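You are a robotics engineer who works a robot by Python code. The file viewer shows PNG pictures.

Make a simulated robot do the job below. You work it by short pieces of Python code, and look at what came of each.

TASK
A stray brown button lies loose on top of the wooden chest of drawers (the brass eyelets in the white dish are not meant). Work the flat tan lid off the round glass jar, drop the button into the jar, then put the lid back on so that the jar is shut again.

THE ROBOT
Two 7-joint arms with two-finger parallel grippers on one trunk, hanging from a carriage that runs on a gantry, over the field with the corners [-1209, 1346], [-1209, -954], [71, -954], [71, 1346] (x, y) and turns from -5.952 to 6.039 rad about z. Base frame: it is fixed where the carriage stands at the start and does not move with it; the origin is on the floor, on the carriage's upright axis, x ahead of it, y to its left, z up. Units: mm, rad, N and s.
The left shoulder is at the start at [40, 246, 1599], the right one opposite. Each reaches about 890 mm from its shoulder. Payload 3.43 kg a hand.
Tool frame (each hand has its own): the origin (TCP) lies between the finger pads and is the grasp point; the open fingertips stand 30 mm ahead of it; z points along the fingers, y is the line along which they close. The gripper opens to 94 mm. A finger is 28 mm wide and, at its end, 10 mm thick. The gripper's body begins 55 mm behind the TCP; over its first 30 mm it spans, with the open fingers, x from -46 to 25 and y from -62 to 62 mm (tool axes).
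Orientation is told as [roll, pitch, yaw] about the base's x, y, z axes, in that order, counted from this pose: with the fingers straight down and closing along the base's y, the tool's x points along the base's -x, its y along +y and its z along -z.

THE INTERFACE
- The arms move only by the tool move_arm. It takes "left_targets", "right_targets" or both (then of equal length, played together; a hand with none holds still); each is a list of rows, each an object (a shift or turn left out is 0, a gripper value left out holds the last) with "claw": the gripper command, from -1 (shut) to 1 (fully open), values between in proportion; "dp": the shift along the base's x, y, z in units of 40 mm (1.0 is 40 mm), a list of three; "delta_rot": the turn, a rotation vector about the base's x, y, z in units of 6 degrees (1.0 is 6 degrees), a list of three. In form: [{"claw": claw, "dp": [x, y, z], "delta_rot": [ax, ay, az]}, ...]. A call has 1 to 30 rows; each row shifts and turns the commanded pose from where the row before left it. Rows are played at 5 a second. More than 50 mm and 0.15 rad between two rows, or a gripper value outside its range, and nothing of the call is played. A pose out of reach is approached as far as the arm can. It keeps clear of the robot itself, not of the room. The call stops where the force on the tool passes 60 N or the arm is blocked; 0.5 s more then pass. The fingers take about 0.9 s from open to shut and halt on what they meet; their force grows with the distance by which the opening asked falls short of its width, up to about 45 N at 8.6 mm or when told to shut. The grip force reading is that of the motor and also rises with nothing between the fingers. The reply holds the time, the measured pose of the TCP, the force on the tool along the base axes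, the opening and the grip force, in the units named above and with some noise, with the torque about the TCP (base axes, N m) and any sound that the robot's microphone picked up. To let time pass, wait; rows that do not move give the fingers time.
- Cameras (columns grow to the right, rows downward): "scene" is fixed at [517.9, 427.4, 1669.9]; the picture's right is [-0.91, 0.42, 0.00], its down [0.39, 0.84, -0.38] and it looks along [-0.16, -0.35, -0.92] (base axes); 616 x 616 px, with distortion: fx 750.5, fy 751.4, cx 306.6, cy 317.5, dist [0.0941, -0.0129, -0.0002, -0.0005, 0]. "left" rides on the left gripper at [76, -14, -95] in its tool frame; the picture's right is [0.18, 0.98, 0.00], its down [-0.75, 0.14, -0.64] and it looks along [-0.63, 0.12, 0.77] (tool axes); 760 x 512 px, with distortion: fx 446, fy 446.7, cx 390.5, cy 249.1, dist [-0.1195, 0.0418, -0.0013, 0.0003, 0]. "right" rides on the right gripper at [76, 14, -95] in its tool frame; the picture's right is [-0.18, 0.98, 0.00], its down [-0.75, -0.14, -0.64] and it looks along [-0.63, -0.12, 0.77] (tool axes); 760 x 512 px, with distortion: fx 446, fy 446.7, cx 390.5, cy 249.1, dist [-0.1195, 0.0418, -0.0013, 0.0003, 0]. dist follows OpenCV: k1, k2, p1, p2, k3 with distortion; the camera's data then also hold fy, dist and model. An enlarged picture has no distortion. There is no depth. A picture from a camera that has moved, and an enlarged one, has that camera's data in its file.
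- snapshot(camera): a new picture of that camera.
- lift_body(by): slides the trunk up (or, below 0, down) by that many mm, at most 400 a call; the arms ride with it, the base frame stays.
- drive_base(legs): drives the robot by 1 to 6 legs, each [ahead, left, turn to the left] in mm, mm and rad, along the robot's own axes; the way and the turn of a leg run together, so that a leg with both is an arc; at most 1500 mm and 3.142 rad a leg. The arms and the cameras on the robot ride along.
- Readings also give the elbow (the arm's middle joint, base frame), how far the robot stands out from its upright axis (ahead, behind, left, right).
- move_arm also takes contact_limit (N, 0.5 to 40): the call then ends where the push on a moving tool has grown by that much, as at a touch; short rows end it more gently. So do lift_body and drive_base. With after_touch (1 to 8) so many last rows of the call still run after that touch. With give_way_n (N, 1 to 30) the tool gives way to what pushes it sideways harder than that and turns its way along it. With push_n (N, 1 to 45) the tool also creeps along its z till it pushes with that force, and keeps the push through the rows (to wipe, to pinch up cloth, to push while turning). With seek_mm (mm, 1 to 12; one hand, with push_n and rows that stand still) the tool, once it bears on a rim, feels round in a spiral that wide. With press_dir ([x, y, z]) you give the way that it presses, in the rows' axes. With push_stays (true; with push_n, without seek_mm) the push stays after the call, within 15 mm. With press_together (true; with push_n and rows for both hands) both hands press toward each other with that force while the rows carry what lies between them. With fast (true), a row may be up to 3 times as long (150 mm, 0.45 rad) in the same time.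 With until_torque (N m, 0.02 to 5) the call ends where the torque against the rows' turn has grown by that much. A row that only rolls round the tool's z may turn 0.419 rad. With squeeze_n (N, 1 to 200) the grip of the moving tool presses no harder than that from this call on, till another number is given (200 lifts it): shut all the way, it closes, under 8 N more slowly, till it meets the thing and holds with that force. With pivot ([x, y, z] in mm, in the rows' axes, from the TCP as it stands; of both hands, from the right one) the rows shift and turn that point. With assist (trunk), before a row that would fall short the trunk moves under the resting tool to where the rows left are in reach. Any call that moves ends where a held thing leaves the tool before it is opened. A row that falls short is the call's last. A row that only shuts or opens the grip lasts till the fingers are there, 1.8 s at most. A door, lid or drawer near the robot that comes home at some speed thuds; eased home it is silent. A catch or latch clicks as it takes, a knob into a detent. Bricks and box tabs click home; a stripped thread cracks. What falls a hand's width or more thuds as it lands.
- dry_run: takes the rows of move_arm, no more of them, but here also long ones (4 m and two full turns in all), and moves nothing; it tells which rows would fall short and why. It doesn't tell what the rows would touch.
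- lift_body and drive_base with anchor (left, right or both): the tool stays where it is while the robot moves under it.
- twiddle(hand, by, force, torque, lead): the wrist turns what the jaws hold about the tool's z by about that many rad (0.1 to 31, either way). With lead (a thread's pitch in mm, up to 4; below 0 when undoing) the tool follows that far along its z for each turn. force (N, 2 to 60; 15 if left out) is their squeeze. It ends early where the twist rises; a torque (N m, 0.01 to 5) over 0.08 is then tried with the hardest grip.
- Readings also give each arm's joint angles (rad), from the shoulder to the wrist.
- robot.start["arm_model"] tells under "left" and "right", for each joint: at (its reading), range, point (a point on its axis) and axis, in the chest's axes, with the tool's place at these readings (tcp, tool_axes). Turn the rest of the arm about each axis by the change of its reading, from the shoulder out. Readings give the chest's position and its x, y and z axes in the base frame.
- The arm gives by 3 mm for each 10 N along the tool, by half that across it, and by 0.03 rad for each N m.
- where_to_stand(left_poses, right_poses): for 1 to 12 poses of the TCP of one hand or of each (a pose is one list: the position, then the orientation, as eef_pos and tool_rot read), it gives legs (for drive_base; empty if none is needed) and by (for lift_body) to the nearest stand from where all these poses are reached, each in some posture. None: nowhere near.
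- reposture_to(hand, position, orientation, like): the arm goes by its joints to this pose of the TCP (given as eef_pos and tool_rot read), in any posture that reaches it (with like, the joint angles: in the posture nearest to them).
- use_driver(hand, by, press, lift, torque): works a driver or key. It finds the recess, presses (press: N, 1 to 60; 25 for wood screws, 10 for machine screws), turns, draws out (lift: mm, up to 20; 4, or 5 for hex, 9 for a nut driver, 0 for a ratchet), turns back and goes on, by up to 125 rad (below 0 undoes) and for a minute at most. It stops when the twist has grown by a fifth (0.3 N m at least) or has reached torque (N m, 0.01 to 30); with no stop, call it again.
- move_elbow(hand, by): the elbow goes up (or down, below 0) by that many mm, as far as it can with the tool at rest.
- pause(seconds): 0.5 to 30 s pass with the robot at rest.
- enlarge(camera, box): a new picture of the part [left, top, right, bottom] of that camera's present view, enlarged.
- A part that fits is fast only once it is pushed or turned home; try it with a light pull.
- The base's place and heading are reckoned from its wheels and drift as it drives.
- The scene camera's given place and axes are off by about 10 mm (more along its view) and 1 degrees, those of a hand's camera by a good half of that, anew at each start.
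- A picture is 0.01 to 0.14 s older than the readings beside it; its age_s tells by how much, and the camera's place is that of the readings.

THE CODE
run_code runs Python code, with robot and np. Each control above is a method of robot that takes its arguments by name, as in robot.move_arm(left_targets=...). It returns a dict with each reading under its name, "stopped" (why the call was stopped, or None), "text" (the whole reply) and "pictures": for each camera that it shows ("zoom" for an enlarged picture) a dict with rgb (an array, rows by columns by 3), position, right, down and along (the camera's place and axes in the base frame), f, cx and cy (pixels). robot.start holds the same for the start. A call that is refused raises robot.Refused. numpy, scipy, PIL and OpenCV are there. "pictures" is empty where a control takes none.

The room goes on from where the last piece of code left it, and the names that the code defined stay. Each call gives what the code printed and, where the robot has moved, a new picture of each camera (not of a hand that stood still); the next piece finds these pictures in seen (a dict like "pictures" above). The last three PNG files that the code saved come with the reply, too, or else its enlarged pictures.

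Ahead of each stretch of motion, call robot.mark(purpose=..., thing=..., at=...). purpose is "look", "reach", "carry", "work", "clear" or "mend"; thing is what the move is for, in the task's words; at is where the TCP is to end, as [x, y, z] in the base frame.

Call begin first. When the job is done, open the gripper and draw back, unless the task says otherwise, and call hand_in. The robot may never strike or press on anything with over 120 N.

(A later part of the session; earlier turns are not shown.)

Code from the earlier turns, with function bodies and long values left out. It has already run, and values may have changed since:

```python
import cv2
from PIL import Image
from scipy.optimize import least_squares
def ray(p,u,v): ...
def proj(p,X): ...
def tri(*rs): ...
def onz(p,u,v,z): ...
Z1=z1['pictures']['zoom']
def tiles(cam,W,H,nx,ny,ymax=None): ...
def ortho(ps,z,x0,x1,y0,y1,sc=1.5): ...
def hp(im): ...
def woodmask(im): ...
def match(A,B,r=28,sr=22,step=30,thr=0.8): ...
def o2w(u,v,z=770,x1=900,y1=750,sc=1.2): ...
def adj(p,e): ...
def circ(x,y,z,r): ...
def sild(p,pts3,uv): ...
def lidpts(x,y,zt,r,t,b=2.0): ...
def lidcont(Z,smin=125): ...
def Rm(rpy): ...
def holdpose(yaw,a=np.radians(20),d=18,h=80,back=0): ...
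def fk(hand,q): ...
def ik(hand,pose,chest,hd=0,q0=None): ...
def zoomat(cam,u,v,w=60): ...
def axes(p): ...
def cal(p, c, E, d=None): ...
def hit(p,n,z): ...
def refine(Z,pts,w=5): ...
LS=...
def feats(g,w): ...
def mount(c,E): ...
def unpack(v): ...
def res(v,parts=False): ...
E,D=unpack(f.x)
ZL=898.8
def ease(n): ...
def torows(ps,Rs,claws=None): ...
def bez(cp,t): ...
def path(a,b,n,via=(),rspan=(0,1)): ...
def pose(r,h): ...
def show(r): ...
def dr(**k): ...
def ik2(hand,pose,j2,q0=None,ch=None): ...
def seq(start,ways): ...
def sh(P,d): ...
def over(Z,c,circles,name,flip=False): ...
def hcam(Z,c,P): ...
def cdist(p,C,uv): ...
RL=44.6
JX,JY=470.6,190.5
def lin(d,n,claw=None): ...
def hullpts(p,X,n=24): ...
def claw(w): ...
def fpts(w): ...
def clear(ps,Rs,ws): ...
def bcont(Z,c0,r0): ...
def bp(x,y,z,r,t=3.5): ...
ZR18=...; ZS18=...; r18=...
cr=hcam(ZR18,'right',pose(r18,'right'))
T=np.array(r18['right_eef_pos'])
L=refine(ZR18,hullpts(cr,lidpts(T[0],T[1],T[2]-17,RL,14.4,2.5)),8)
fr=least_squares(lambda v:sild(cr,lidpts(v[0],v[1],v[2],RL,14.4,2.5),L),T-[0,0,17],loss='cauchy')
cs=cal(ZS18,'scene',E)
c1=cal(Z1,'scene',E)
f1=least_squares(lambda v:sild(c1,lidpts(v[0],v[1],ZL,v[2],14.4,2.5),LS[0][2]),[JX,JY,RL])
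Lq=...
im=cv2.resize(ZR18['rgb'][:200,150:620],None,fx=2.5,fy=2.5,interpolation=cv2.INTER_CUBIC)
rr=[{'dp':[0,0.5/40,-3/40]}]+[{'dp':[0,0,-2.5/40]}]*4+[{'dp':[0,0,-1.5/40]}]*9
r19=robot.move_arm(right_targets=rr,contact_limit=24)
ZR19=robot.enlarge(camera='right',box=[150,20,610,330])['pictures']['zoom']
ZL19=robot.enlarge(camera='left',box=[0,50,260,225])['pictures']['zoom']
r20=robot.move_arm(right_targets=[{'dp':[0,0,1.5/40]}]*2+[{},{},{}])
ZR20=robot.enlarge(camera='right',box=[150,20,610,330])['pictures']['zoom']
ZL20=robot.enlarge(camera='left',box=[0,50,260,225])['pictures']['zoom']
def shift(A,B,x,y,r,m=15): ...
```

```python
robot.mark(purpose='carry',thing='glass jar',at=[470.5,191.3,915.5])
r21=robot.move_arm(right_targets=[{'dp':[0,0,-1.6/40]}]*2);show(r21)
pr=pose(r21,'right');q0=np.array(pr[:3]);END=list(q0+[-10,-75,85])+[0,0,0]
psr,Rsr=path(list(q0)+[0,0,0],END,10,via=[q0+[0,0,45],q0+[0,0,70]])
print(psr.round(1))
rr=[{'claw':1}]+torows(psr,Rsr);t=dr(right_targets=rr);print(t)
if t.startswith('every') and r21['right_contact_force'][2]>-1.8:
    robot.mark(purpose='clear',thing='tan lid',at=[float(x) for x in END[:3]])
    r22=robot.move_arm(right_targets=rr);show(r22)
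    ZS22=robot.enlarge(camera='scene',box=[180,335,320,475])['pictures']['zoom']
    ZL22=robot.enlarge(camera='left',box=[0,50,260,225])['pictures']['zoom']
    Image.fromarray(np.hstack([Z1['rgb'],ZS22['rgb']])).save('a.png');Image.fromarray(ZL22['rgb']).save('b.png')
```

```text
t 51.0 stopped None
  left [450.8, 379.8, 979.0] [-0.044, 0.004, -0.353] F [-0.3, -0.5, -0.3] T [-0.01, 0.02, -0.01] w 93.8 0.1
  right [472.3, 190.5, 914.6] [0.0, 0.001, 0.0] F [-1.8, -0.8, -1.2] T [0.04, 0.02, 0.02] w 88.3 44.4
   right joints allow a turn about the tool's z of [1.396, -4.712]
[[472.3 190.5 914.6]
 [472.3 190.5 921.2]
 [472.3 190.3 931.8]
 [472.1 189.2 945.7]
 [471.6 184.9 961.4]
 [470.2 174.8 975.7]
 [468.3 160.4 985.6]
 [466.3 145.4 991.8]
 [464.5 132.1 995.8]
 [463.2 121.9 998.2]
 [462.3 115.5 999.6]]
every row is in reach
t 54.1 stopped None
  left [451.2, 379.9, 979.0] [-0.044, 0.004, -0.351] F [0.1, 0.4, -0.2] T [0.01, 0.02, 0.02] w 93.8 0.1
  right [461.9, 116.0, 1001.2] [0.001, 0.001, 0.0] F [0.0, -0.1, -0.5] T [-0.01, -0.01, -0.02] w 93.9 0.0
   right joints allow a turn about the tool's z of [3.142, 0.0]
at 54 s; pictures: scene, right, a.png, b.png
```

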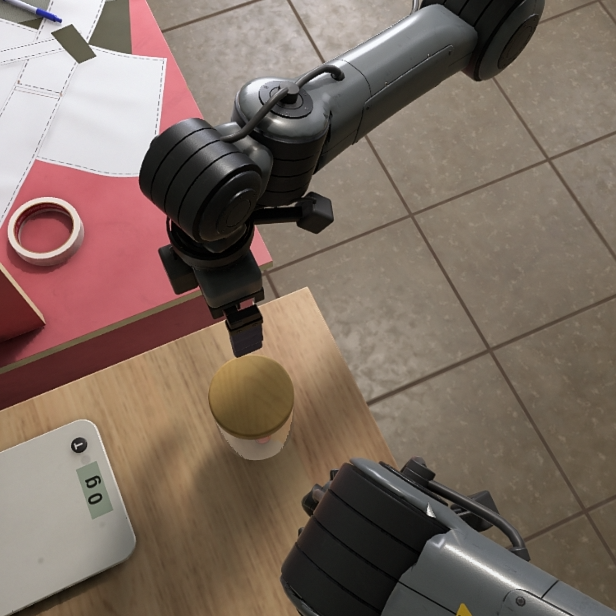

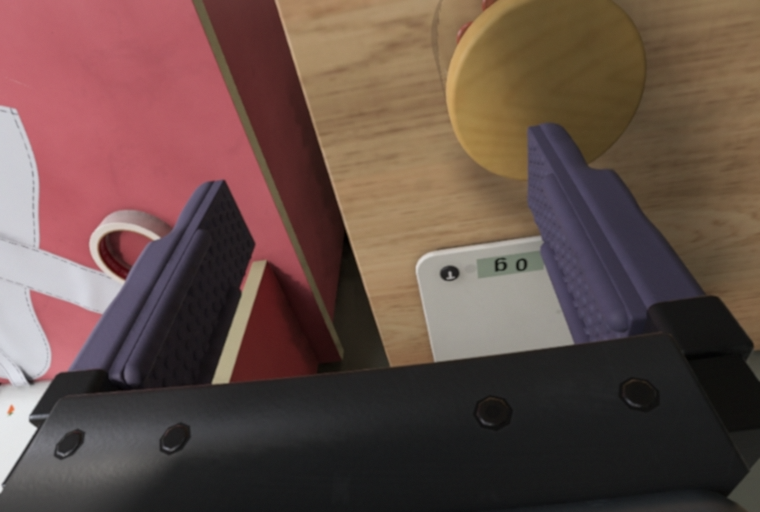

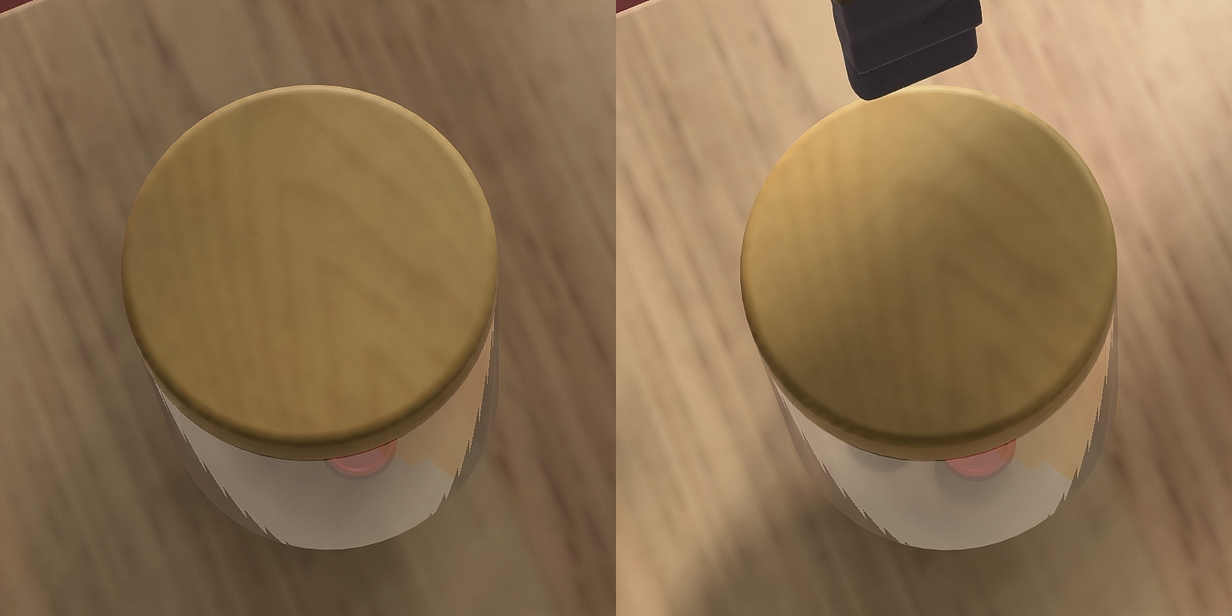

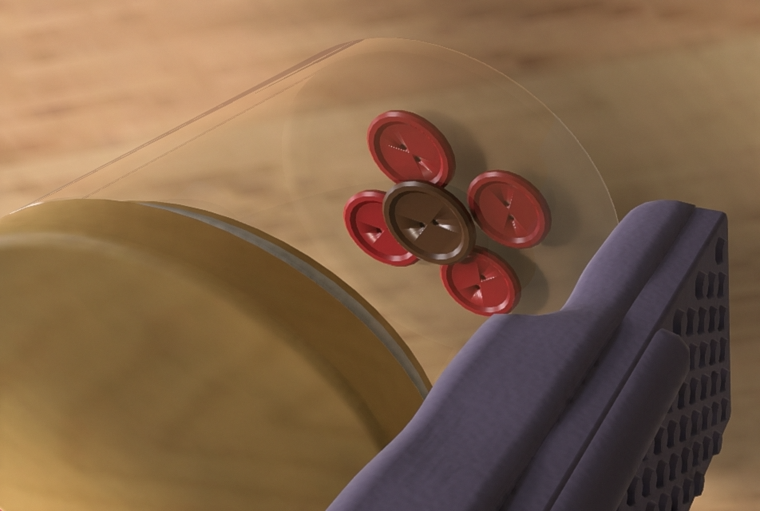

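Request:
hand_in()

```text
Handed in.
```

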